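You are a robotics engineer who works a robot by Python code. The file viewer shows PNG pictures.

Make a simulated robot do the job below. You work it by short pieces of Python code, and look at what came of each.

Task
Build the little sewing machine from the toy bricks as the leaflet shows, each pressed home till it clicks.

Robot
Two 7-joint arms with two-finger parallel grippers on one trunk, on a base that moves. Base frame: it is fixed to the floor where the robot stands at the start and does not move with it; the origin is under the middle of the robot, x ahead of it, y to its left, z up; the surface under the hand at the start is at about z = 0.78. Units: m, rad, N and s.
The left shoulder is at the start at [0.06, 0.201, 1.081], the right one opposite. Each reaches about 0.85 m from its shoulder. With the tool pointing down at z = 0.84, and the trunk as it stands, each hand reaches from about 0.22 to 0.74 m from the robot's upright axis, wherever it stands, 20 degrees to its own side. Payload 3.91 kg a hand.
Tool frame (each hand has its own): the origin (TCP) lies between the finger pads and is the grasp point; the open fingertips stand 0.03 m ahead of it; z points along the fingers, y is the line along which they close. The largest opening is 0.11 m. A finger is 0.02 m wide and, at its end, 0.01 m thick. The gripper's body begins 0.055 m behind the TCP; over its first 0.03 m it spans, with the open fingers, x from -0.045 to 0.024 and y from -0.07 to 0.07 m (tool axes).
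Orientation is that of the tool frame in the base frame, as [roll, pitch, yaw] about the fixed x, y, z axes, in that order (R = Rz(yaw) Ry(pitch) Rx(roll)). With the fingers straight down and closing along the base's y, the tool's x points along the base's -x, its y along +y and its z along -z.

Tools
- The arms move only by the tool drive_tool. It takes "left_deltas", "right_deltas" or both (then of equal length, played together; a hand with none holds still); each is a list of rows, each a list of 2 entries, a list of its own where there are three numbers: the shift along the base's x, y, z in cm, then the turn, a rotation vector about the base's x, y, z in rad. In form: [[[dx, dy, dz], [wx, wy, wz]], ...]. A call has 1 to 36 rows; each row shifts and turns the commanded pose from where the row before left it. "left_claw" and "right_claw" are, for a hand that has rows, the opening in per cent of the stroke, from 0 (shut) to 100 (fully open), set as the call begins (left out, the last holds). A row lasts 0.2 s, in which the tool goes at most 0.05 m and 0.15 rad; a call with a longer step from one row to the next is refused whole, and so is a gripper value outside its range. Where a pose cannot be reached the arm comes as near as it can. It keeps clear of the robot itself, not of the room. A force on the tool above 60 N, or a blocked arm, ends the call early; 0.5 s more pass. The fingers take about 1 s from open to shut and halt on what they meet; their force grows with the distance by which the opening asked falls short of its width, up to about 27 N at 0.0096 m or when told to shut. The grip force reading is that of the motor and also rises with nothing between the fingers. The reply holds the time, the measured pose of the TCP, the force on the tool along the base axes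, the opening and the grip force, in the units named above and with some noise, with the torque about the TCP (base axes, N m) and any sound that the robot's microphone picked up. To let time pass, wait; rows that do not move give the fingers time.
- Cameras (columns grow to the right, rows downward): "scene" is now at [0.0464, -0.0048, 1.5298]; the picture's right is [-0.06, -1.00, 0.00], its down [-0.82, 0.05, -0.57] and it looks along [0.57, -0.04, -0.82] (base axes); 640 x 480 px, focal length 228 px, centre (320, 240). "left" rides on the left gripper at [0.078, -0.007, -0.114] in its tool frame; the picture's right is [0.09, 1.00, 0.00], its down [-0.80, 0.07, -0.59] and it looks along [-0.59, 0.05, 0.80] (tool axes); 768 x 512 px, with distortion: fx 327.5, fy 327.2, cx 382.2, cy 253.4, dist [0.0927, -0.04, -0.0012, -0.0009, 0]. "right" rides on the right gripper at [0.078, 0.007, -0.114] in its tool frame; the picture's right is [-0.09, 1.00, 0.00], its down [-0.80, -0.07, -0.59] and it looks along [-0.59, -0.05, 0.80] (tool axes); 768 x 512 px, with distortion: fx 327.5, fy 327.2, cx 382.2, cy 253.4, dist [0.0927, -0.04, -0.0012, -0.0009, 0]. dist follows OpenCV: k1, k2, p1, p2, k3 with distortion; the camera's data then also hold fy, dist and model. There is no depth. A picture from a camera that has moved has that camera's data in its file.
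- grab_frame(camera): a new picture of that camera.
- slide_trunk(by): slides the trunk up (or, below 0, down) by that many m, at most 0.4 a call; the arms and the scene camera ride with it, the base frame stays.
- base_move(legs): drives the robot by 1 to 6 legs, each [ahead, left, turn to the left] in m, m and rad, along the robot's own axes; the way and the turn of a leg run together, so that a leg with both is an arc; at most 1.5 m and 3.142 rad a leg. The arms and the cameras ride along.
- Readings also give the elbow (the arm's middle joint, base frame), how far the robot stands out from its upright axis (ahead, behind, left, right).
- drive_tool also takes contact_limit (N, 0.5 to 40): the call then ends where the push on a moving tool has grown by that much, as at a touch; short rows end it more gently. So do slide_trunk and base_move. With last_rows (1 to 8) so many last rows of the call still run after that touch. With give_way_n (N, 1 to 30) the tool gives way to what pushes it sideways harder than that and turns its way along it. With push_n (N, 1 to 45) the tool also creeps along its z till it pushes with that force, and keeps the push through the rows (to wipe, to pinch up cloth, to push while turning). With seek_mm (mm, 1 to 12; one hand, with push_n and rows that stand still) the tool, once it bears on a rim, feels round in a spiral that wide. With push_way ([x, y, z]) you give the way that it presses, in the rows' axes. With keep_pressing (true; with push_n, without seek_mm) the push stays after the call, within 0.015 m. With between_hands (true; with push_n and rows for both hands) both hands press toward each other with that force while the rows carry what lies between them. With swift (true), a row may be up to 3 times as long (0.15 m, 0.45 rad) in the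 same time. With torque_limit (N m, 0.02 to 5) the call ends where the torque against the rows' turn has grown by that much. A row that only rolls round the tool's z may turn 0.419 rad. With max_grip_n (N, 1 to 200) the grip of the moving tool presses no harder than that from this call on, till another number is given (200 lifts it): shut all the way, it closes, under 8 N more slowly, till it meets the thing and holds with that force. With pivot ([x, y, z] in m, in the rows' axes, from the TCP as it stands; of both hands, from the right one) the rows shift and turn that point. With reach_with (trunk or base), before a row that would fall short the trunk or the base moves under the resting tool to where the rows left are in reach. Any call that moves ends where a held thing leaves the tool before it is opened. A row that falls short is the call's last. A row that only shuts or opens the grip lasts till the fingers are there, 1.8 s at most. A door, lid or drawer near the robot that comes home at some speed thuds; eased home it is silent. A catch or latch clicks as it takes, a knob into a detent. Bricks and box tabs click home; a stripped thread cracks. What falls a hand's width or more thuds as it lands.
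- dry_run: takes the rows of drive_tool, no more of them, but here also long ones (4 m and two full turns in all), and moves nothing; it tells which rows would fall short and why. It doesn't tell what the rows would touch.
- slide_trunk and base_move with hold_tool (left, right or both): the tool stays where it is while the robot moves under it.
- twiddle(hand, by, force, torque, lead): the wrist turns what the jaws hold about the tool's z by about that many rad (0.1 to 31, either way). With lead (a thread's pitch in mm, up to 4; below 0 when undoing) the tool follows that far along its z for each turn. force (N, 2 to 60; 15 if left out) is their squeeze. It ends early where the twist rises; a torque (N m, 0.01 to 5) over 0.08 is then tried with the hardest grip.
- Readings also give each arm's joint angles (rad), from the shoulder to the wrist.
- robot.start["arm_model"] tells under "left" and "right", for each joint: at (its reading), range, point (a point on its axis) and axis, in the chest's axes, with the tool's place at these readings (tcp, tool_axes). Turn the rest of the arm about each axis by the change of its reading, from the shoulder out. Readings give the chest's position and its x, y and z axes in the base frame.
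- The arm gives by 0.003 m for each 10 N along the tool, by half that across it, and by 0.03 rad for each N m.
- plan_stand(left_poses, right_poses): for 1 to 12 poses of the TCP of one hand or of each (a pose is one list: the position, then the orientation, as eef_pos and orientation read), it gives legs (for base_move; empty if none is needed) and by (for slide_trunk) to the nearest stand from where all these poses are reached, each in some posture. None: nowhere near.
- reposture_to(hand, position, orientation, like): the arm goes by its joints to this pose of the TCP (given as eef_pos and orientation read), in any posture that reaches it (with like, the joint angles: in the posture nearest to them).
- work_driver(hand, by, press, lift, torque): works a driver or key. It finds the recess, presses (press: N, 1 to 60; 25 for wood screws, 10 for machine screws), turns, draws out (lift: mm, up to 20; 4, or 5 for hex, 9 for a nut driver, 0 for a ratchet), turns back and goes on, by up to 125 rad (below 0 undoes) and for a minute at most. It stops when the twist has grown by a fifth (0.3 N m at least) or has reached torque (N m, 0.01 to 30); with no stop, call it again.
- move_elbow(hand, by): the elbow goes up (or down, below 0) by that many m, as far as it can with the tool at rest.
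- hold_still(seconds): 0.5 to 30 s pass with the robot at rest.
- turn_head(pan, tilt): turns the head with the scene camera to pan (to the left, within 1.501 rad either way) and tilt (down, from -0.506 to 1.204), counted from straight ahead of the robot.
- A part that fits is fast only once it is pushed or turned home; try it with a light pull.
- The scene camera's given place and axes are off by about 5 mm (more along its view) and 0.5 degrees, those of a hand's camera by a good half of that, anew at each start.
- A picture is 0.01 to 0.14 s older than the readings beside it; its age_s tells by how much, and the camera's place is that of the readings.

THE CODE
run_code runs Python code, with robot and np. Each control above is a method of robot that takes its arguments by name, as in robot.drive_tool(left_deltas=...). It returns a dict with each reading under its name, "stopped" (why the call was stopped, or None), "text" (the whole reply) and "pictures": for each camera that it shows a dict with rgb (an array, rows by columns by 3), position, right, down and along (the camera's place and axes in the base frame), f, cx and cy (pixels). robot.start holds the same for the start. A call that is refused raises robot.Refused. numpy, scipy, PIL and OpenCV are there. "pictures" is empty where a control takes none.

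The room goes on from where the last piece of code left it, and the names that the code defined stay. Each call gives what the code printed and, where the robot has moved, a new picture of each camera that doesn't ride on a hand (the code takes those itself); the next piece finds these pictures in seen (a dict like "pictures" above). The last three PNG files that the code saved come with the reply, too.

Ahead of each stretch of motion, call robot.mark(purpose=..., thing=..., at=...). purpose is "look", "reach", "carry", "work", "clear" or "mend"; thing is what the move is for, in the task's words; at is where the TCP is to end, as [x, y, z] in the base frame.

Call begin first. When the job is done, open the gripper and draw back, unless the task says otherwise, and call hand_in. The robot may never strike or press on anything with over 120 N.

Request:
begin()

```text
The code runs in /workdir/runs/start0.
time_s: 0.0
left_eef_pos: [0.4249, 0.1379, 1.0413]
left_orientation: [3.142, -0.001, 3.14]
left_contact_force: [0.8, -0.5, 0.7]
left_ft_torque: [0.0, 0.01, -0.01]
left_grip_width: 0.1097
left_grip_force: 0.0
left_joint angles: [-0.318, 0.382, -0.005, 1.805, -0.374, 1.094, 0.508]
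left_elbow: [0.1791, 0.273, 1.3892]
right_eef_pos: [0.4196, -0.1511, 1.0744]
right_orientation: [-3.14, -0.002, -3.141]
right_contact_force: [-1.0, -0.3, -0.1]
right_ft_torque: [-0.02, 0.01, -0.02]
right_grip_width: 0.1099
right_grip_force: 0.0
right_joint angles: [-0.152, 0.316, 0.201, 1.77, -0.417, 1.216, 0.524]
right_elbow: [0.164, -0.2946, 1.3869]
trunk travel left (down, up): [-0.525, 0.065]
robot x, y, heading: [0.0021, -0.0018, 0.002]
stands out: [0.477, 0.287, 0.34, 0.368]
chest position: [0.0009, -0.0009, 1.0807]
chest axes: [[1.0, 0.0, -0.0017], [0.0, 1.0, 0.0001], [0.0017, -0.0001, 1.0]]
head pan, tilt: [-0.063, 0.963]
at 0 s; pictures: scene
```

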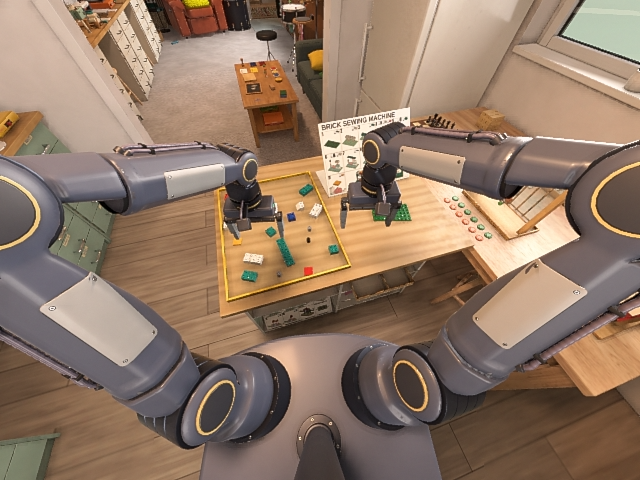

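```python
from PIL import Image
import cv2, json
print(robot.start.keys())
print({k:v for k,v in robot.start.items() if k not in('pictures','text')})
def grab(cam, name=None):
    r=robot.grab_frame(camera=cam)
    p=r['pictures'][cam]
    Image.fromarray(p['rgb']).save(name or f'{cam}.png')
    return p
pl=grab('left'); pr=grab('right'); ps=grab('scene')
for p in (pl,pr,ps): print({k:v for k,v in p.items() if k!='rgb'})
Image.fromarray(ps['rgb'][90:330,190:510]).resize((1280,960),Image.LANCZOS).save('scene.png')
```

```text
dict_keys(['stopped', 'text', 'time_s', 'left_eef_pos', 'left_orientation', 'left_contact_force', 'left_ft_torque', 'left_grip_width', 'left_grip_force', 'left_joint angles', 'left_elbow', 'right_eef_pos', 'right_orientation', 'right_contact_force', 'right_ft_torque', 'right_grip_width', 'right_grip_force', 'right_joint angles', 'right_elbow', 'trunk travel left (down, up)', 'robot x, y, heading', 'stands out', 'chest position', 'chest axes', 'head pan, tilt', 'pictures', 'arm_model'])
{'stopped': None, 'time_s': 0.0, 'left_eef_pos': [0.4249, 0.1379, 1.0413], 'left_orientation': [3.142, -0.001, 3.14], 'left_contact_force': [0.8, -0.5, 0.7], 'left_ft_torque': [0.0, 0.01, -0.01], 'left_grip_width': 0.1097, 'left_grip_force': 0.0, 'left_joint angles': [-0.318, 0.382, -0.005, 1.805, -0.374, 1.094, 0.508], 'left_elbow': [0.1791, 0.273, 1.3892], 'right_eef_pos': [0.4196, -0.1511, 1.0744], 'right_orientation': [-3.14, -0.002, -3.141], 'right_contact_force': [-1.0, -0.3, -0.1], 'right_ft_torque': [-0.02, 0.01, -0.02], 'right_grip_width': 0.1099, 'right_grip_force': 0.0, 'right_joint angles': [-0.152, 0.316, 0.201, 1.77, -0.417, 1.216, 0.524], 'right_elbow': [0.164, -0.2946, 1.3869], 'trunk travel left (down, up)': [-0.525, 0.065], 'robot x, y, heading': [0.0021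, -0.0018, 0.002], 'stands out': [0.477, 0.287, 0.34, 0.368], 'chest position': [0.0009, -0.0009, 1.0807], 'chest axes': [[1.0, 0.0, -0.0017], [0.0, 1.0, 0.0001], [0.0017, -0.0001, 1.0]], 'head pan, tilt': [-0.063, 0.963], 'arm_model': {'left': {'at': [-0.31765, 0.38275, -0.00576, 1.80554, -0.37402, 1.0938, 0.50876], 'range': [[-2.25147, 2.25147], [-1.46608, 2.05949], [-2.56563, 2.56563], [0.03491, 2.6529], [-2.86234, 2.86234], [-2.00713, 2.00713], [-3.00197, 3.00197]], 'point': [[0.0584, 0.1463, -0.1509], [0.0582, 0.2015, 0.0003], [0.094, 0.2226, 0.0928], [0.1776, 0.272, 0.3086], [0.2552, 0.2288, 0.2629], [0.42, 0.137, 0.166], [0.4202, 0.137, 0.096]], 'axis': [[-0.0016, 0.343, 0.9394], [0.3129, 0.8923, -0.3253], [-0.3532, -0.2086, -0.912], [0.3078, 0.8946, -0.3238], [-0.7771, 0.4328, 0.457], [0.4871, 0.8734, 0.0012], [-0.0027, 0.0001, 1.0]], 'slides': [False, False, False, False, False, False, False], 'tcp': [0.4206, 0.1369, -0.039], 'tool_axes': [[-1.0, 0.0, -0.0027], [0.0, 1.0, -0.0001], [0.0027, -0.0001, -1.0]]}, 'right': {'at': [-0.15149, 0.31608, 0.20019, 1.76976, -0.41783, 1.21597, 0.52308], 'range': [[-2.25147, 2.25147], [-1.46608, 2.05949], [-2.56563, 2.56563], [0.03491, 2.6529], [-2.86234, 2.86234], [-2.00713, 2.00713], [-3.00197, 3.00197]], 'point': [[0.0584, -0.1462, -0.1509], [0.0582, -0.2013, 0.0003], [0.0892, -0.2299, 0.0926], [0.1615, -0.2966, 0.3077], [0.2427, -0.2498, 0.2732], [0.4152, -0.1504, 0.1999], [0.4154, -0.1504, 0.1299]], 'axis': [[0.0016, 0.3428, -0.9394], [-0.1515, 0.9286, 0.3387], [0.3058, -0.2818, 0.9095], [-0.3354, 0.8621, 0.3799], [0.813, 0.4686, -0.3455], [-0.4997, 0.8662, -0.0009], [0.0023, 0.0002, -1.0]], 'slides': [False, False, False, False, False, False, False], 'tcp': [0.4157, -0.1503, -0.0051], 'tool_axes': [[-1.0, -0.0001, -0.0023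], [-0.0001, 1.0, 0.0002], [0.0023, 0.0002, -1.0]]}}}
{'position': array([0.3446, 0.1301, 1.1555]), 'right': array([-8.820e-02,  9.961e-01, -2.000e-04]), 'down': array([0.801 , 0.0711, 0.5945]), 'along': array([ 0.5922,  0.0522, -0.8041]), 'f': 327.5, 'cx': 382.2, 'cy': 253.4, 'fy': 327.2, 'dist': array([ 0.0927, -0.04  , -0.0012, -0.0009,  0.    ]), 'model': 'radial', 'age_s': 0.042}
{'position': array([ 0.3414, -0.143 ,  1.1875]), 'right': array([ 0.0883,  0.9961, -0.0011]), 'down': array([ 0.8018, -0.0705,  0.5934]), 'along': array([ 0.591 , -0.0533, -0.805 ]), 'f': 327.5, 'cx': 382.2, 'cy': 253.4, 'fy': 327.2, 'dist': array([ 0.0927, -0.04  , -0.0012, -0.0009,  0.    ]), 'model': 'radial', 'age_s': 0.035}
{'position': array([ 0.0464, -0.0048,  1.5298]), 'right': array([-0.0637, -0.998 ,  0.    ]), 'down': array([-0.82  ,  0.0523, -0.57  ]), 'along': array([ 0.5688, -0.0363, -0.8217]), 'f': 227.5, 'cx': 320.0, 'cy': 240.0, 'age_s': 0.014}
at 0 s; pictures: left.png, right.png, scene.png
```

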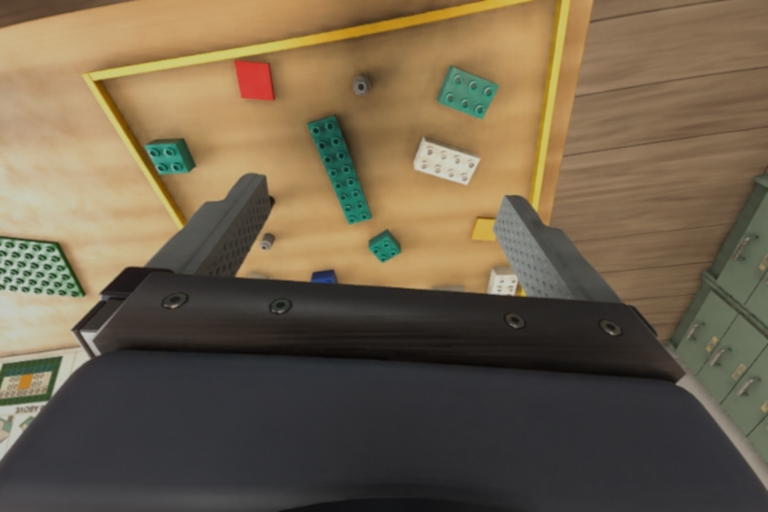

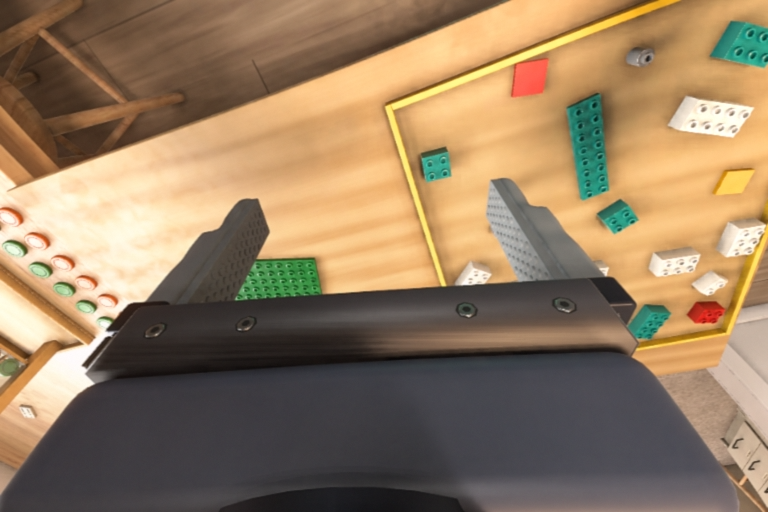

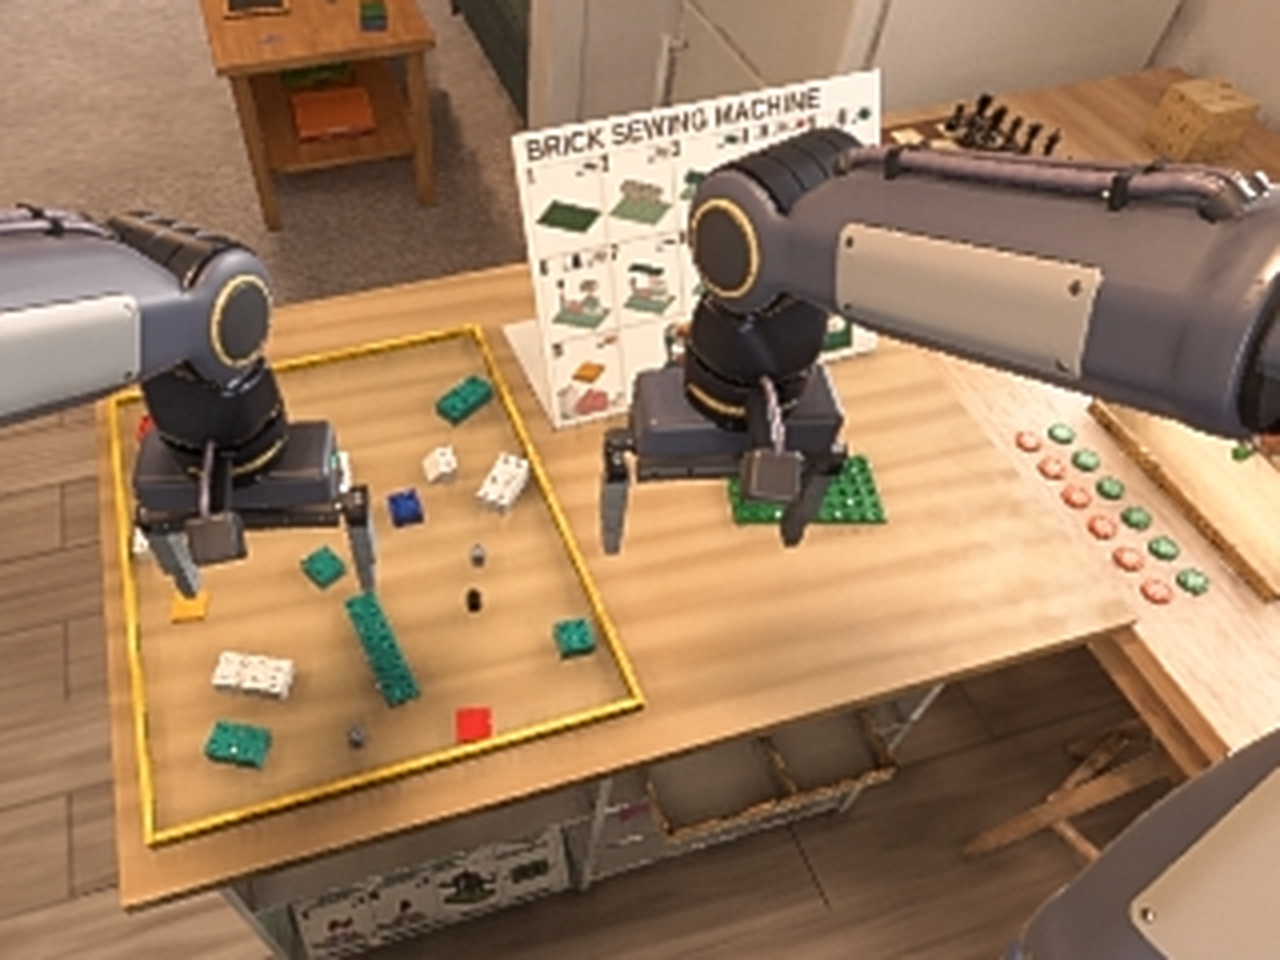

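```python
from scipy.spatial.transform import Rotation as Rot
def ray(p,u,v):
    if 'dist' in p:
        K=np.array([[p['f'],0,p['cx']],[0,p['fy'],p['cy']],[0,0,1]])
        x,y=cv2.undistortPoints(np.array([[[u,v]]],float),K,np.array(p['dist'],float))[0,0]
    else:
        x=(u-p['cx'])/p['f']; y=(v-p['cy'])/p['f']
    d=x*np.array(p['right'])+y*np.array(p['down'])+np.array(p['along'])
    return d/np.linalg.norm(d)
def hit(p,u,v,z):
    d=ray(p,u,v); o=np.array(p['position']); return o+d*(z-o[2])/d[2]
def proj(p,P):
    P=np.atleast_2d(np.array(P,float))-np.array(p['position'])
    X=P@np.array([p['right'],p['down'],p['along']]).T
    x=X[:,0]/X[:,2]; y=X[:,1]/X[:,2]
    if 'dist' in p:
        k1,k2,p1,p2,k3=p['dist']; r2=x*x+y*y; s=1+k1*r2+k2*r2*r2+k3*r2**3
        xd=x*s+2*p1*x*y+p2*(r2+2*x*x); yd=y*s+p1*(r2+2*y*y)+2*p2*x*y
        return np.stack([p['cx']+p['f']*xd,p['cy']+p['fy']*yd],1)
    return np.stack([p['cx']+p['f']*x,p['cy']+p['f']*y],1)
def tri(obs):
    A=np.zeros((3,3)); b=np.zeros(3)
    for p,u,v in obs:
        d=ray(p,u,v); M=np.eye(3)-np.outer(d,d); A+=M; b+=M@np.array(p['position'])
    return np.linalg.solve(A,b)
np.set_printoptions(precision=4,suppress=True,linewidth=160)
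S=lambda u,v:(190+u/4,90+v/4)
for n,(u,v) in dict(lb=(557,428),rb=(880,350),plate_bl=(735,522),plate_br=(886,521),plate_tr=(865,457),tray1=(150,843),tray2=(642,705),tray3=(476,326),tray4=(110,398),tabl=(125,908),tabr=(1135,625),back=(503,325)).items():
    print(n,hit(ps,*S(u,v),0.78))
print(ray(ps,*S(512,135)),ray(ps,*S(880,68)))
print(tri([(pl,88,76),(pr,388,106),(ps,*S(642,705))]))
print(tri([(pl,88,76),(pr,388,106)]))
print(tri([(pl,255,80),(pr,530,77)]))
print(tri([(pl,486,229),(pr,735,181)]))
```

```text
lb [ 0.8038 -0.0959  0.78  ]
rb [ 0.9132 -0.507   0.78  ]
plate_bl [ 0.6518 -0.2731  0.78  ]
plate_br [ 0.6429 -0.4342  0.78  ]
plate_tr [ 0.7362 -0.4379  0.78  ]
tray1 [0.3357 0.2904 0.78  ]
tray2 [ 0.4398 -0.1434  0.78  ]
tray3 [ 0.9908 -0.0092  0.78  ]
tray4 [0.8872 0.4285 0.78  ]
tabl [0.2821 0.3016 0.78  ]
tabr [ 0.497 -0.64   0.78 ]
back [ 0.9906 -0.0434  0.78  ]
[ 0.8801 -0.0483 -0.4723] [ 0.8357 -0.3772 -0.3991]
[ 0.4301 -0.1425  0.7933]
[ 0.4298 -0.1447  0.7891]
[0.4178 0.0092 0.7818]
[0.5688 0.2902 0.7777]
at 0 s; pictures: none, as the robot has not moved
```

```python
state={'r':robot.start}
def Rof(r,h): return Rot.from_euler('xyz',r[f'{h}_orientation']).as_matrix()
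def Pof(r,h): return np.array(r[f'{h}_eef_pos'],float)
R0=np.diag([-1.,1,-1])
def Rdown(yaw=0,pitch=0):
    # pitch>0: fingers swing forward (toward the side away from the camera)
    return Rot.from_euler('z',yaw).as_matrix()@Rot.from_euler('y',-pitch).as_matrix()@R0
CAMP={'left':np.array([0.078,-0.007,-0.114]),'right':np.array([0.078,0.007,-0.114])}
def path_rows(P0,R0_,way,step=0.04,astep=0.12,n=None):
    # way: list of (P,R); smooth timing along a polyline with rounded corners
    Ps=[np.array(P0,float)]+[np.array(w[0],float) for w in way]
    Rs=[R0_]+[w[1] for w in way]
    seg=[max(np.linalg.norm(Ps[i+1]-Ps[i])/step,Rot.from_matrix(Rs[i+1]@Rs[i].T).magnitude()/astep,1e-6) for i in range(len(way))]
    cum=np.r_[0,np.cumsum(seg)]; T=cum[-1]
    if n is None: n=int(np.ceil(T))+(1 if T>1.5 else 0)
    n=max(n,1)
    w=np.ones(n)
    if n>=3: w[0]=w[-1]=0.5
    s=np.r_[0,np.cumsum(w)]/w.sum()*T
    out=[]
    for t in s:
        i=min(np.searchsorted(cum,t,side='right')-1,len(way)-1); a=(t-cum[i])/seg[i]
        out.append((Ps[i]+(Ps[i+1]-Ps[i])*a, Rot.from_rotvec(Rot.from_matrix(Rs[i+1]@Rs[i].T).as_rotvec()*a).as_matrix()@Rs[i]))
    return [[((out[k+1][0]-out[k][0])*100).tolist(),Rot.from_matrix(out[k+1][1]@out[k][1].T).as_rotvec().tolist()] for k in range(n)]
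def brief(r,hs=('left','right')):
    print('t',r.get('time_s'),'stopped',r.get('stopped'))
    for h in hs:
        if f'{h}_eef_pos' in r: print(' ',h,r[f'{h}_eef_pos'],r[f'{h}_orientation'],'F',r[f'{h}_contact_force'],'T',r[f'{h}_ft_torque'],'w',r[f'{h}_grip_width'],'gf',r[f'{h}_grip_force'])
    for k in r:
        if 'sound' in k or 'heard' in k: print(' ',k,r[k])
Rl=Rdown(np.radians(15),np.radians(52))
C=np.array([0.63,-0.36,1.03]); Pl=C-Rl@CAMP['right']; print(Pl)
rows=path_rows(Pof(state['r'],'right'),Rof(state['r'],'right'),[(Pl,Rl)])
print(len(rows)); print(robot.dry_run(right_deltas=rows)['text'])
```

```text
[ 0.765  -0.3311  1.0213]
11
every row is in reach
at 0 s; pictures: scene
```

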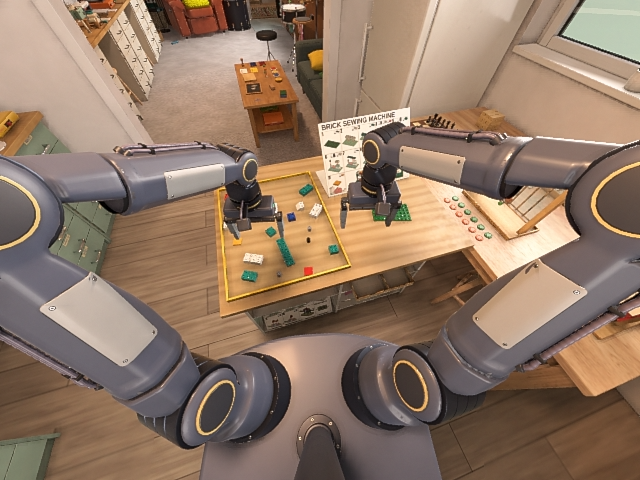

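```python
robot.mark(purpose='look',thing='leaflet',at=Pl.tolist())
r=robot.drive_tool(right_deltas=rows); state['r']=r; brief(r); print(r['pictures'].keys())
pA=grab('right')
Image.fromarray(pA['rgb'][::-1,::-1]).resize((1536,1024),Image.LANCZOS).save('right.png')
```

```text
t 2.7 stopped None
  left [0.4234, 0.137, 1.0411] [3.142, -0.003, 3.14] F [0.1, 0.1, 1.3] T [0.02, 0.01, -0.03] w 0.1097 gf 0.1
  right [0.7641, -0.3311, 1.02] [3.14, 0.907, -2.88] F [-0.7, 0.3, -0.5] T [0.0, -0.04, 0.0] w 0.1099 gf 0.1
dict_keys([])
at 3 s; pictures: scene, right.png
```

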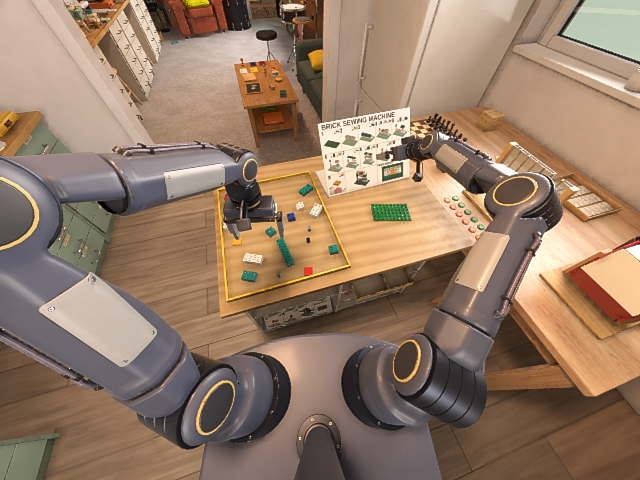

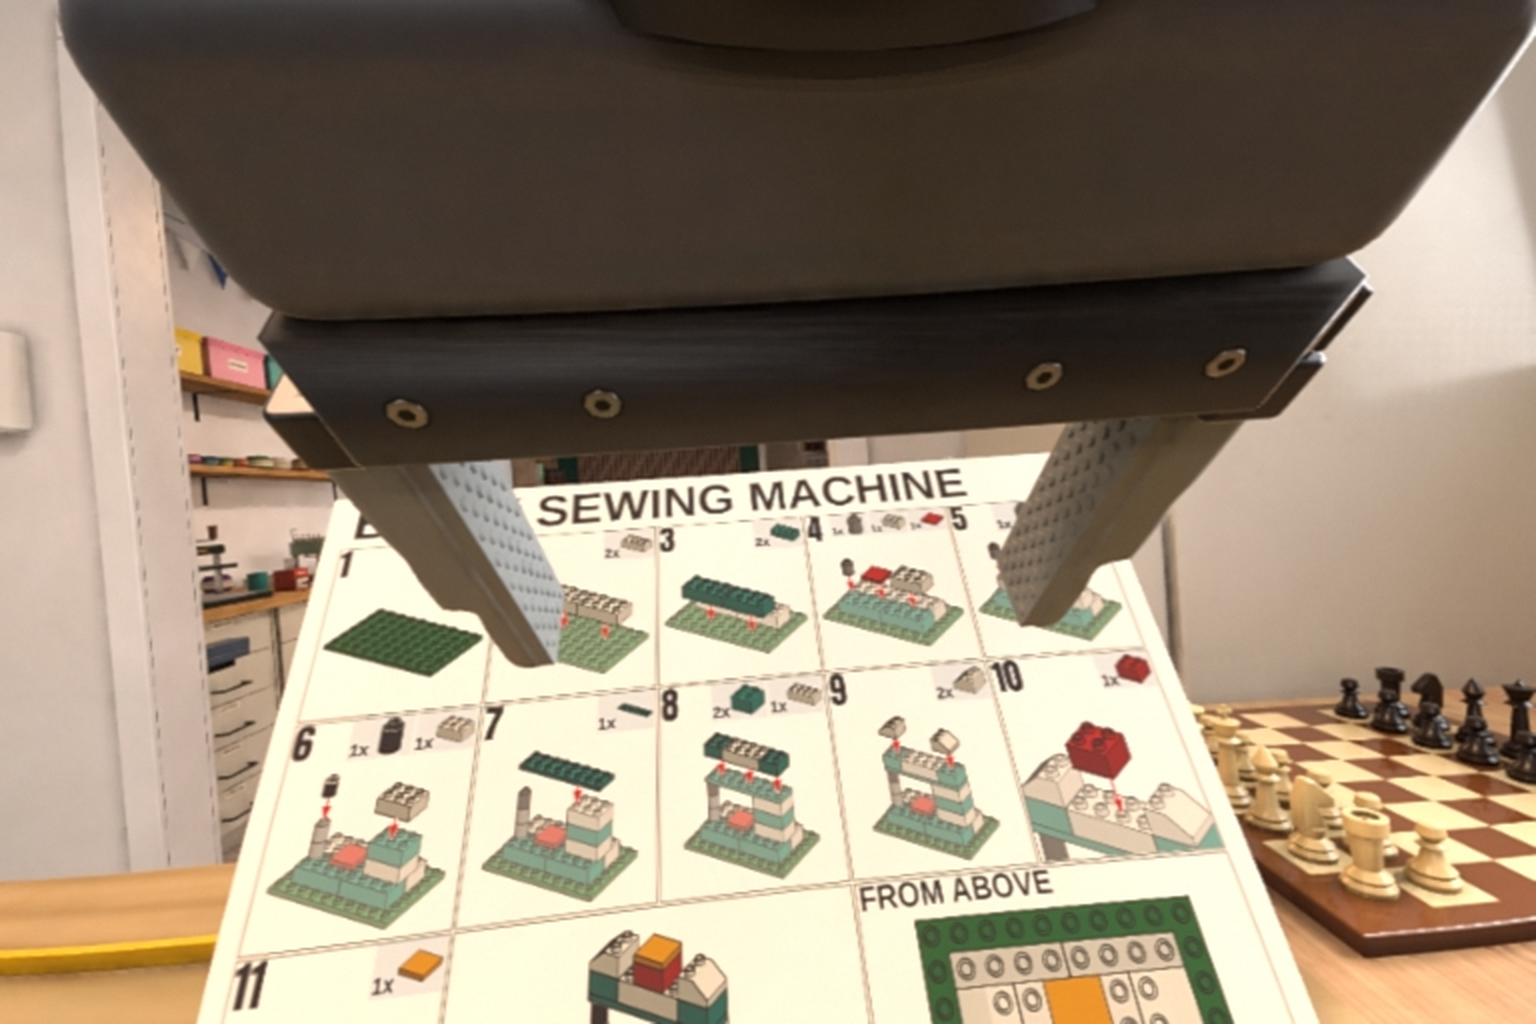

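```python
def grabn(cam,n=6):
    ps_=[robot.grab_frame(camera=cam)['pictures'][cam] for _ in range(n)]
    p=dict(ps_[-1]); p['rgb']=np.mean([q['rgb'].astype(np.float32) for q in ps_],0).round().astype(np.uint8)
    for k in('position','right','down','along'): p[k]=np.mean([q[k] for q in ps_],0)
    return p
pA=grabn('right'); ps1=grabn('scene'); pl0=grabn('left')
U=lambda u,v:(767.5-(u+0.5)/2+0.0,511.5-(v+0.5)/2)
Image.fromarray(ps1['rgb'][90:330,190:510]).resize((1280,960),Image.LANCZOS).save('scene.png')
im=Image.fromarray(pA['rgb'][::-1,::-1])
im.crop((270,240,590,350)).resize((1600,550),Image.LANCZOS).save('a.png')
im.crop((110,320,630,480)).resize((2080,640),Image.LANCZOS).save('b.png')
```

```text
at 3 s; pictures: scene.png, a.png
```

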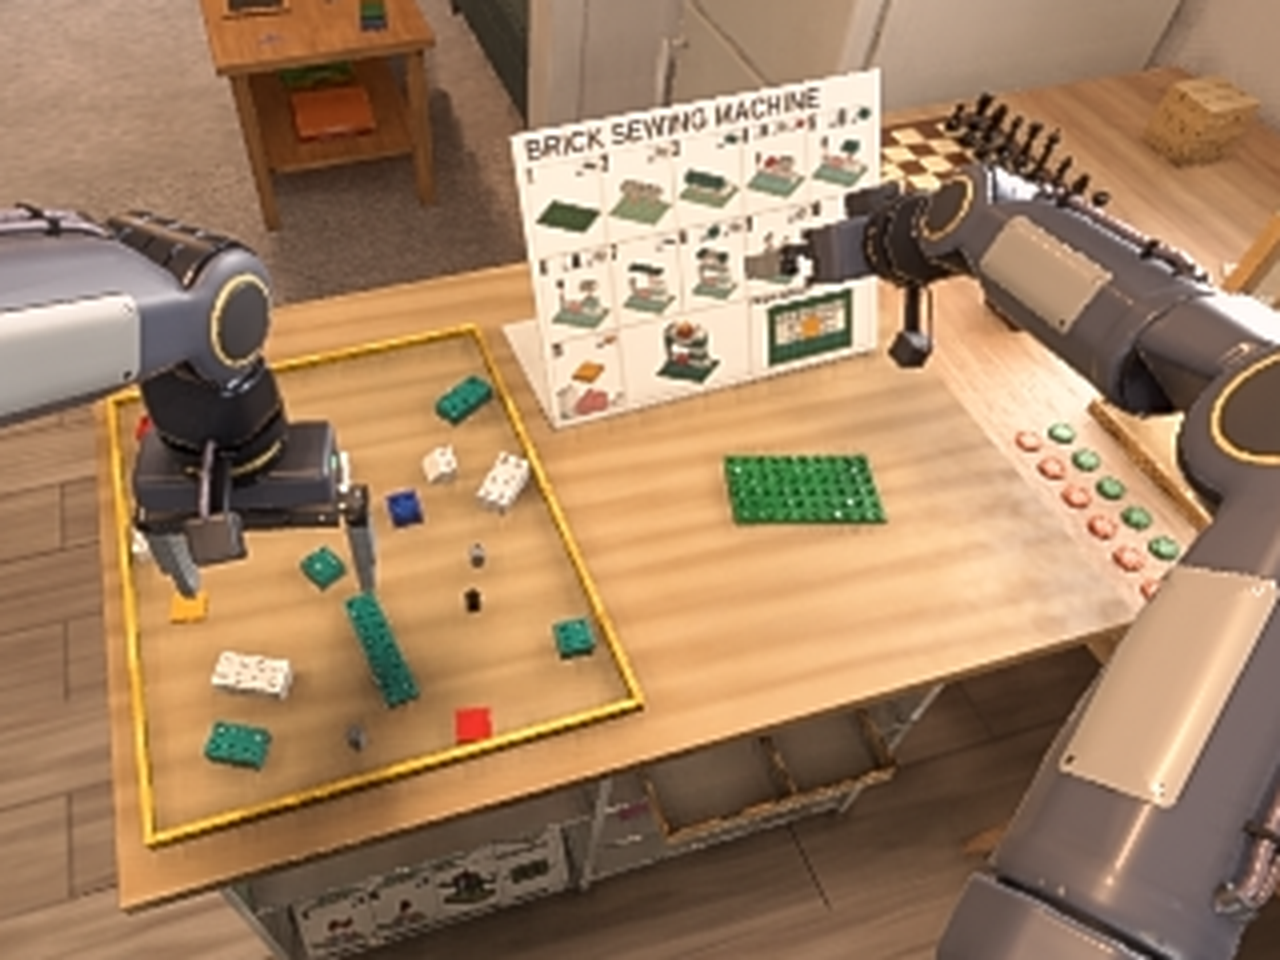

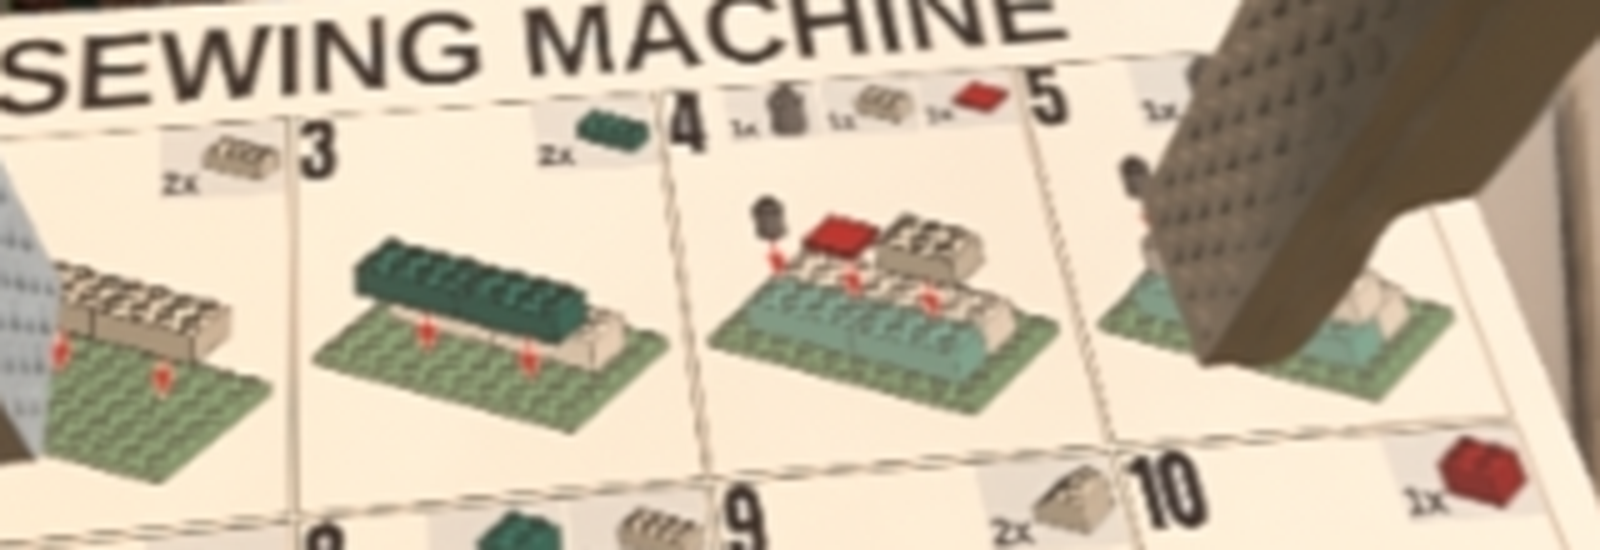

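View /workdir/runs/start0/b.png

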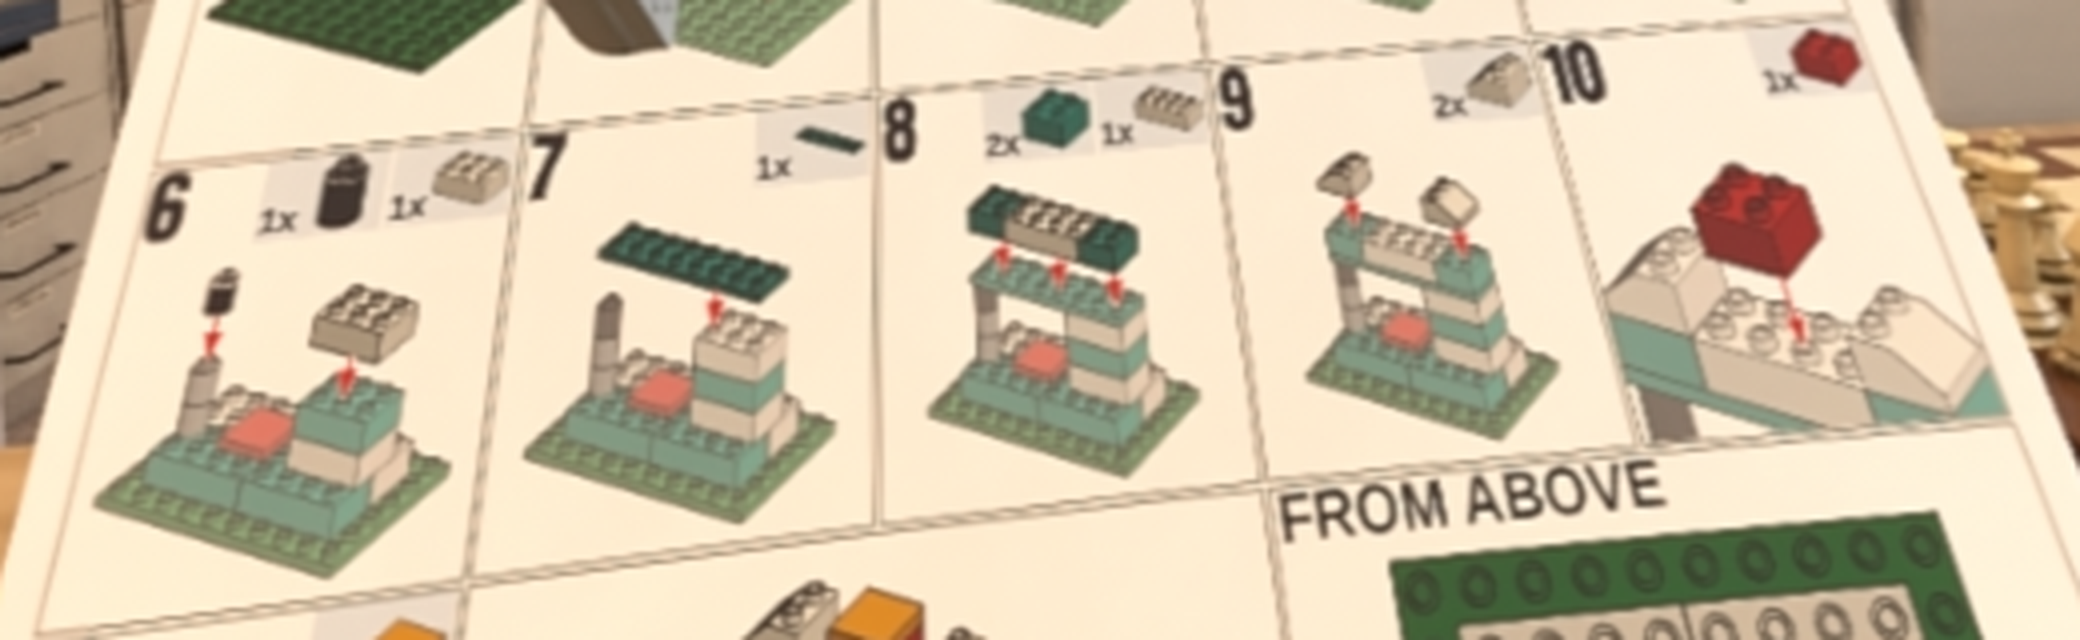

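```python
S=lambda u,v:(190+u/4-0.375,90+v/4-0.375)
pts={'TR':((1052,452),(880,68)),'n1':((346,565),(531,177)),'n6':((303,743),(545,266)),'n11':((248,985),(557,350)),'n4':((815,530),(744,135)),'orange11':((420,965),(606,340)),'plate1':((403,640),(568,215))}
Q={}
for k,(a,b) in pts.items():
    Q[k]=tri([(pA,*U(*a)),(ps1,*S(*b))]); print(k,Q[k])
```

```text
TR [ 1.0529 -0.4502  1.0477]
n1 [ 0.9286 -0.0705  1.0113]
n6 [ 0.8861 -0.0833  0.9353]
n11 [ 0.8443 -0.0957  0.8573]
n4 [ 1.0028 -0.3068  1.009 ]
orange11 [ 0.8655 -0.1531  0.8521]
plate1 [ 0.9187 -0.109   0.9733]
at 3 s; pictures: none, as the robot has not moved
```

```python
X=np.array(list(Q.values())+[[0.8038,-0.0959,0.78],[0.9132,-0.507,0.78]])
c=X.mean(0); nL=np.linalg.svd(X-c)[2][2]; nL*=np.sign(nL[2]); print(nL,(X-c)@nL)
eL=np.cross([0,0,1],nL); eL/=np.linalg.norm(eL); eL*=-np.sign(eL[1]); uL=np.cross(nL,eL); uL*=np.sign(uL[2])
OL=np.array([0.8038,-0.0959,0.78]); OL=OL-nL*((OL-c)@nL)
print(eL,uL,(X-OL)@np.array([eL,uL]).T)
def LP(a,b): return OL+eL*a+uL*b
def rectL(p,a0,a1,b0,b1,res=0.0003):
    a,b=np.meshgrid(np.arange(a0,a1,res),np.arange(b1,b0,-res))
    uv=proj(p,OL+a.reshape(-1,1)*eL+b.reshape(-1,1)*uL).astype(np.float32)
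    return cv2.remap(p['rgb'],uv[:,0].reshape(a.shape),uv[:,1].reshape(a.shape),cv2.INTER_CUBIC)
Rl=Rdown(np.radians(15+3),np.radians(49))
C=LP(0.24,0.228)+nL*0.205; Pl=C-Rl@CAMP['right']; print(C,Pl, 'tip clearance',[(Pl+Rl@np.array([0,s,0.03])-OL)@nL for s in(-.065,.065)], [(Pl+Rl@np.array([-0.06,s,-0.055])-OL)@nL for s in(-.07,.07)])
rows=path_rows(Pof(state['r'],'right'),Rof(state['r'],'right'),[(Pl,Rl)])
d=robot.dry_run(right_deltas=rows)['text']; print(d)
Image.fromarray(rectL(pA,-0.01,0.44,0,0.33)).save('a.png')
```

```text
[-0.8395 -0.2311  0.4917] [ 0.0031  0.0018  0.0031  0.0027 -0.007  -0.0045  0.0003 -0.0013  0.0018]
[ 0.2654 -0.9642  0.    ] [0.4741 0.1305 0.8707] [[ 0.4077  0.305 ]
 [ 0.0086  0.2639]
 [ 0.0097  0.1759]
 [ 0.0105  0.0865]
 [ 0.2561  0.2663]
 [ 0.0715  0.0845]
 [ 0.0431  0.221 ]
 [-0.      0.    ]
 [ 0.4254 -0.0018]]
[ 0.8024 -0.3452  1.08  ] [ 0.935  -0.3095  1.064 ] tip clearance [np.float64(0.04558955156597732), np.float64(0.05074806710309101)] [np.float64(0.11663956536267546), np.float64(0.12219488978725943)]
right hand would fall short: row 3, 4, 5, 6 (row 3: joint 4 at its end (1 is at the shoulder); short by 0.014 m and 0.0 rad; no clear posture reaches the last pose from here; it does with the base 0.2 m ahead and 0.0 to the left; with reach_with the robot looks for a place from which the rows are in reach)
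at 3 s; pictures: scene, a.png
```

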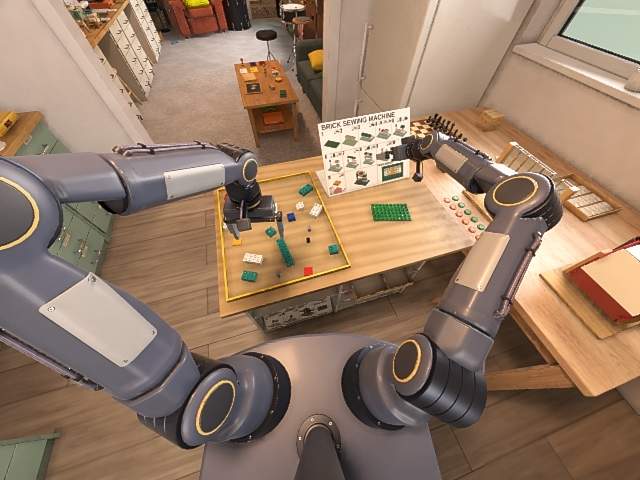

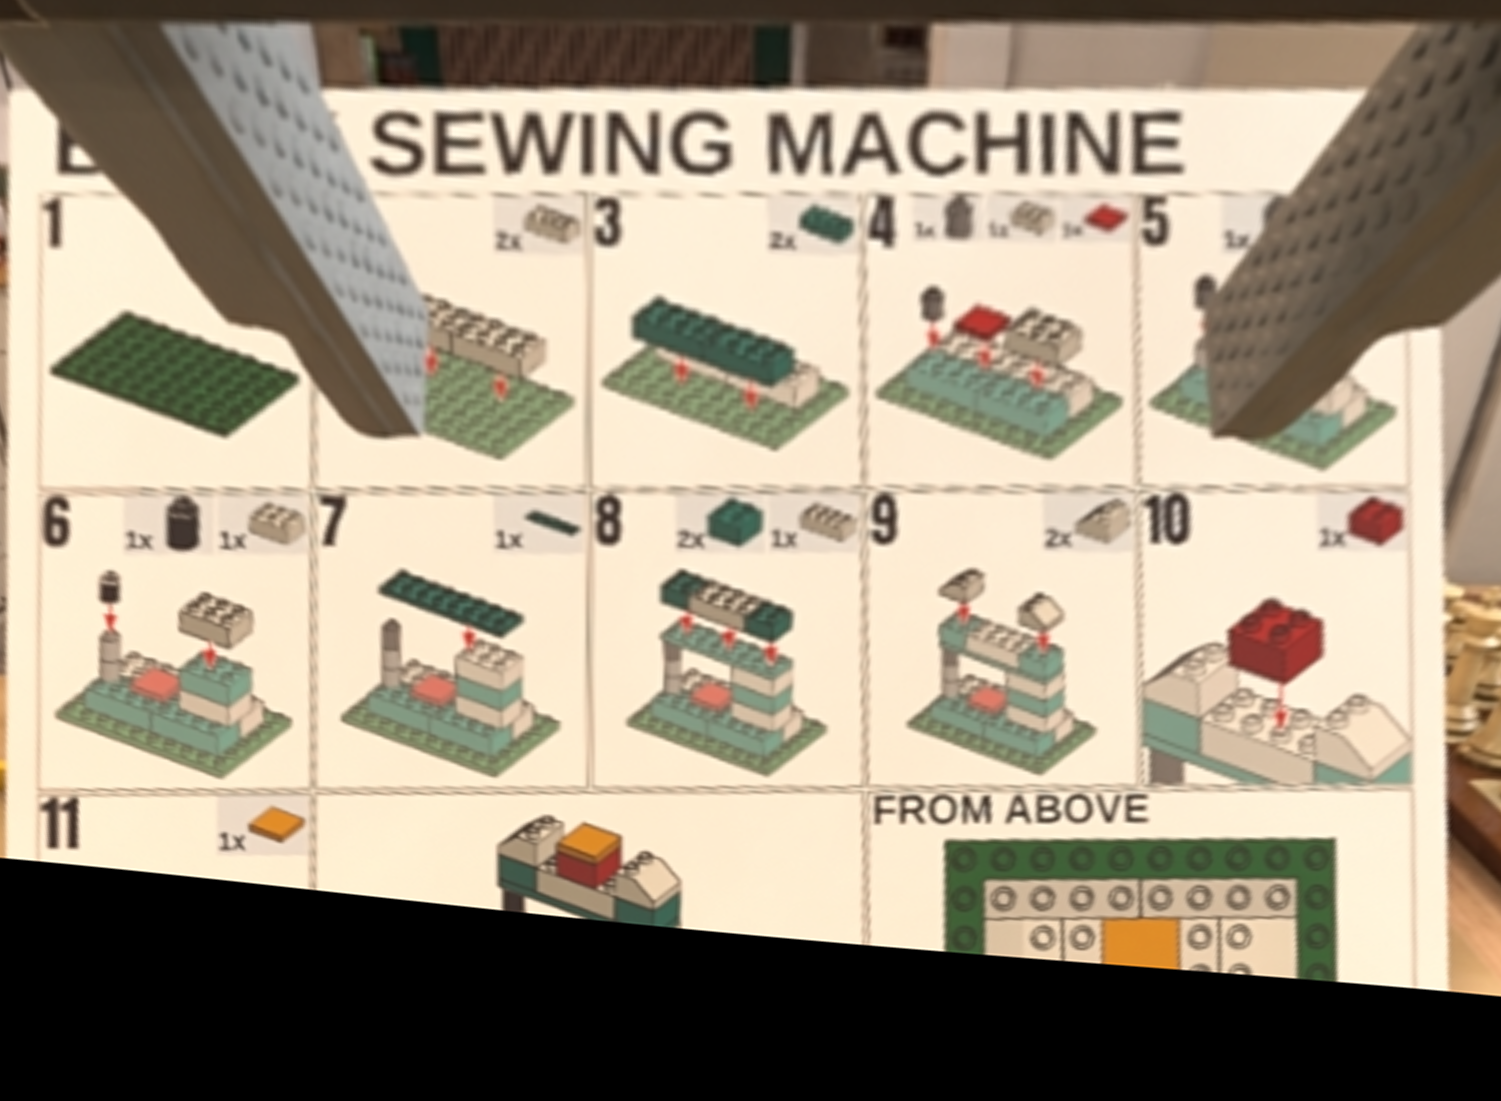

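```python
def rectT(p,x0,x1,y0,y1,z,res=0.0005,grid=0.05,lab=True):
    # top view: up = +x, left = +y
    y,x=np.meshgrid(np.arange(y1,y0,-res),np.arange(x1,x0,-res))
    uv=proj(p,np.stack([x.ravel(),y.ravel(),np.full(x.size,z)],1)).astype(np.float32)
    im=cv2.remap(p['rgb'],uv[:,0].reshape(x.shape),uv[:,1].reshape(x.shape),cv2.INTER_CUBIC).copy()
    if grid:
        for gx in np.arange(np.ceil(x0/grid)*grid,x1,grid):
            r_=int(round((x1-gx)/res)); cv2.line(im,(0,r_),(12,r_),(0,0,255),1); cv2.putText(im,f'{gx:.2f}',(14,r_+4),0,0.4,(0,0,255),1)
        for gy in np.arange(np.ceil(y0/grid)*grid,y1,grid):
            c_=int(round((y1-gy)/res)); cv2.line(im,(c_,0),(c_,12),(0,0,255),1); cv2.putText(im,f'{gy:.2f}',(c_-14,24),0,0.4,(0,0,255),1)
    return im
Image.fromarray(rectT(pr,0.3,1.0,-0.2,0.5,0.80,0.0007)).save('a.png')
Image.fromarray(rectT(ps1,0.25,1.05,-0.65,0.5,0.80,0.0009)).save('b.png')
Image.fromarray(ps1['rgb'][250:420,200:500]).resize((1200,680),Image.LANCZOS).save('c.png')
```

```text
at 3 s; pictures: a.png, b.png, c.png
```

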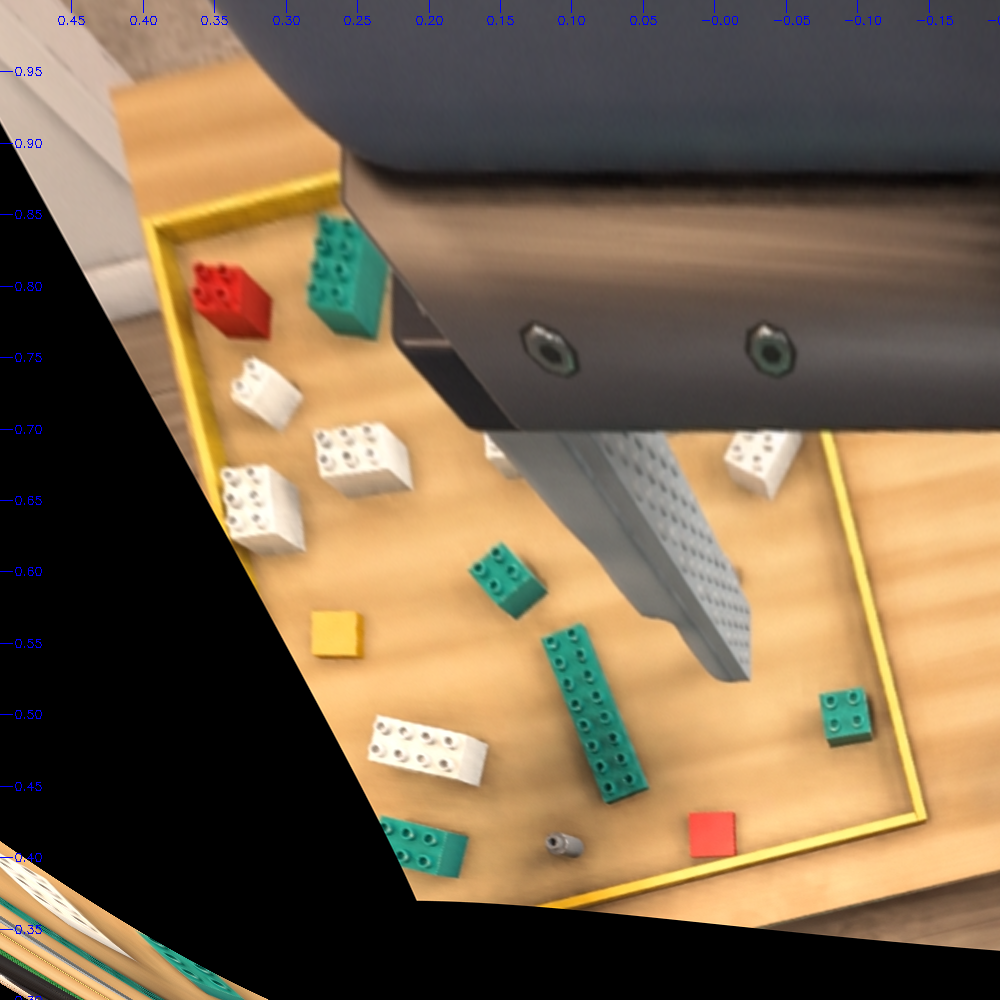

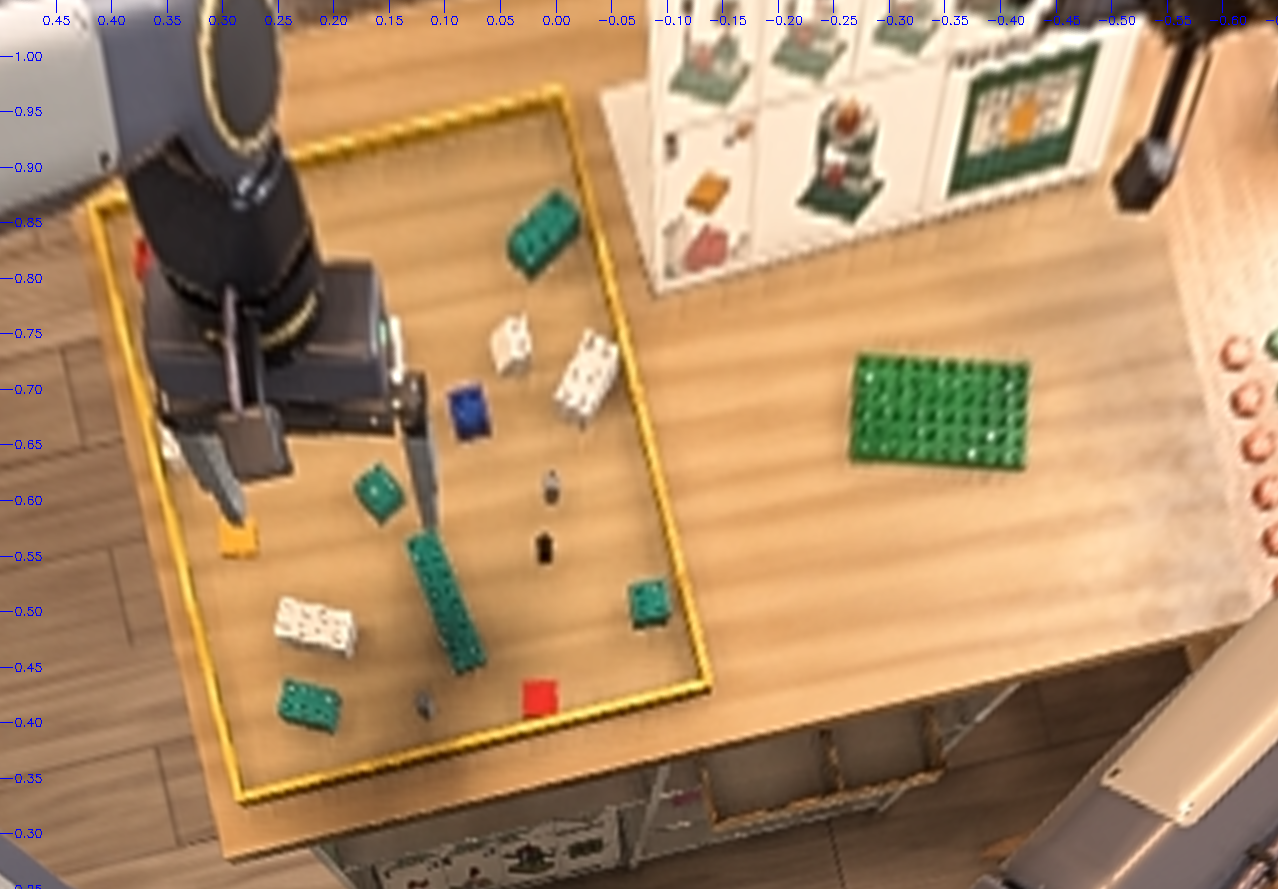

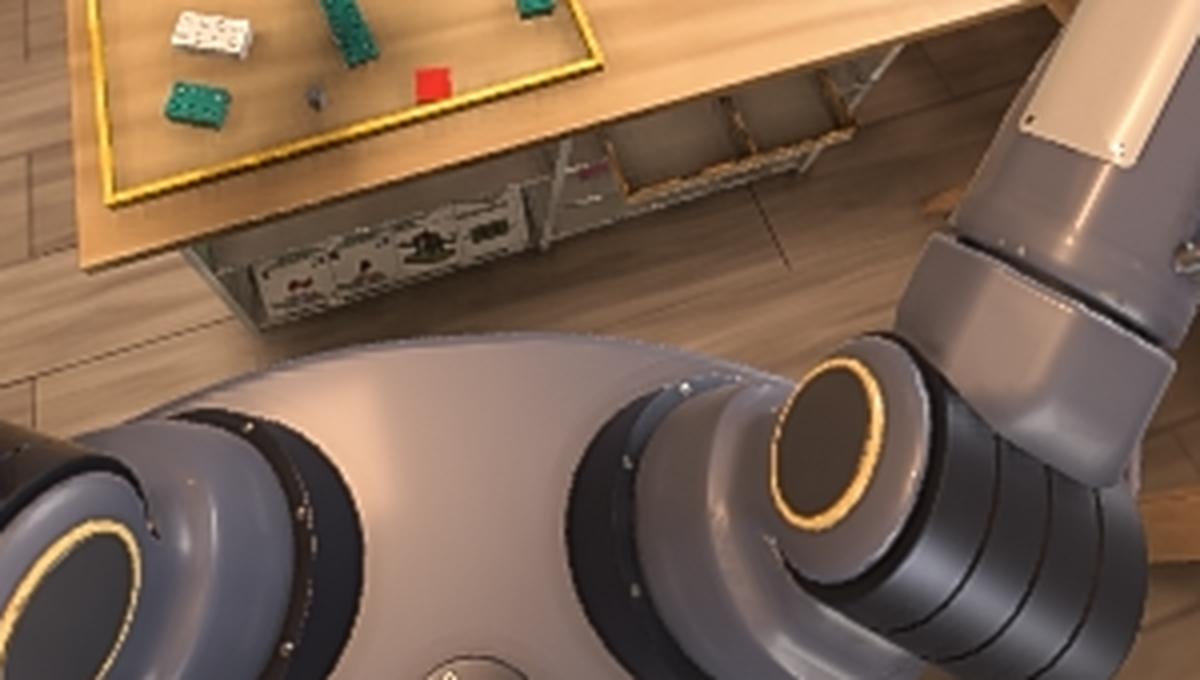

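```python
def pose(x,y,z,yaw=0): return [x,y,z]+Rot.from_matrix(Rdown(np.radians(yaw))).as_euler('xyz').tolist()
tray=[pose(0.84,0.01,0.82),pose(0.83,0.275,0.82),pose(0.81,0.355,0.82),pose(0.415,0.22,0.82),pose(0.42,0.015,0.82)]
build=[pose(0.69,-0.41,0.83),pose(0.69,-0.29,0.83),pose(0.69,-0.41,0.96)]
for nm,kw in dict(L=dict(left_poses=tray+build),R=dict(right_poses=tray+build),both=dict(left_poses=tray+build,right_poses=build[:1]),Ltray=dict(left_poses=tray),Rb=dict(right_poses=build),Lb=dict(left_poses=build),split=dict(left_poses=tray[1:4]+build,right_poses=[tray[0]]+build)).items():
    try:
        r=robot.plan_stand(**kw); print(nm,r['text'])
    except Exception as e: print(nm,'ERR',e)
print(state['r']['text'])
```

```text
L legs: None
by: None
R legs: None
by: None
both legs: None
by: None
Ltray legs: [[0.15, 0.0, 0.0], [0.0, 0.0, -0.524]]
by: -0.2
Rb legs: [[0.15, -0.075, 0.0]]
by: 0.0
Lb legs: [[0.225, -0.3, 0.0]]
by: 0.0
split legs: None
by: None
time_s: 2.7
left_eef_pos: [0.4234, 0.137, 1.0411]
left_orientation: [3.142, -0.003, 3.14]
left_contact_force: [0.1, 0.1, 1.3]
left_ft_torque: [0.02, 0.01, -0.03]
left_grip_width: 0.1097
left_grip_force: 0.1
left_joint angles: [-0.319, 0.38, -0.005, 1.806, -0.374, 1.096, 0.51]
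left_elbow: [0.1791, 0.2691, 1.3887]
right_eef_pos: [0.7641, -0.3311, 1.02]
right_orientation: [3.14, 0.907, -2.88]
right_contact_force: [-0.7, 0.3, -0.5]
right_ft_torque: [0.0, -0.04, 0.0]
right_grip_width: 0.1099
right_grip_force: 0.1
right_joint angles: [0.463, 0.941, 0.492, 0.965, -0.361, 0.454, -0.506]
right_elbow: [0.3034, -0.3846, 1.2271]
right joints allow a turn about the tool's z of: [4.189, -2.793]
trunk travel left (down, up): [-0.525, 0.065]
robot x, y, heading: [0.0021, -0.0018, 0.002]
stands out: [0.81, 0.287, 0.339, 0.462]
chest position: [0.0021, -0.0007, 1.0805]
chest axes: [[1.0, -0.0001, -0.0023], [0.0001, 1.0, 0.0005], [0.0023, -0.0005, 1.0]]
head pan, tilt: [-0.063, 0.963]
at 3 s; pictures: scene
```

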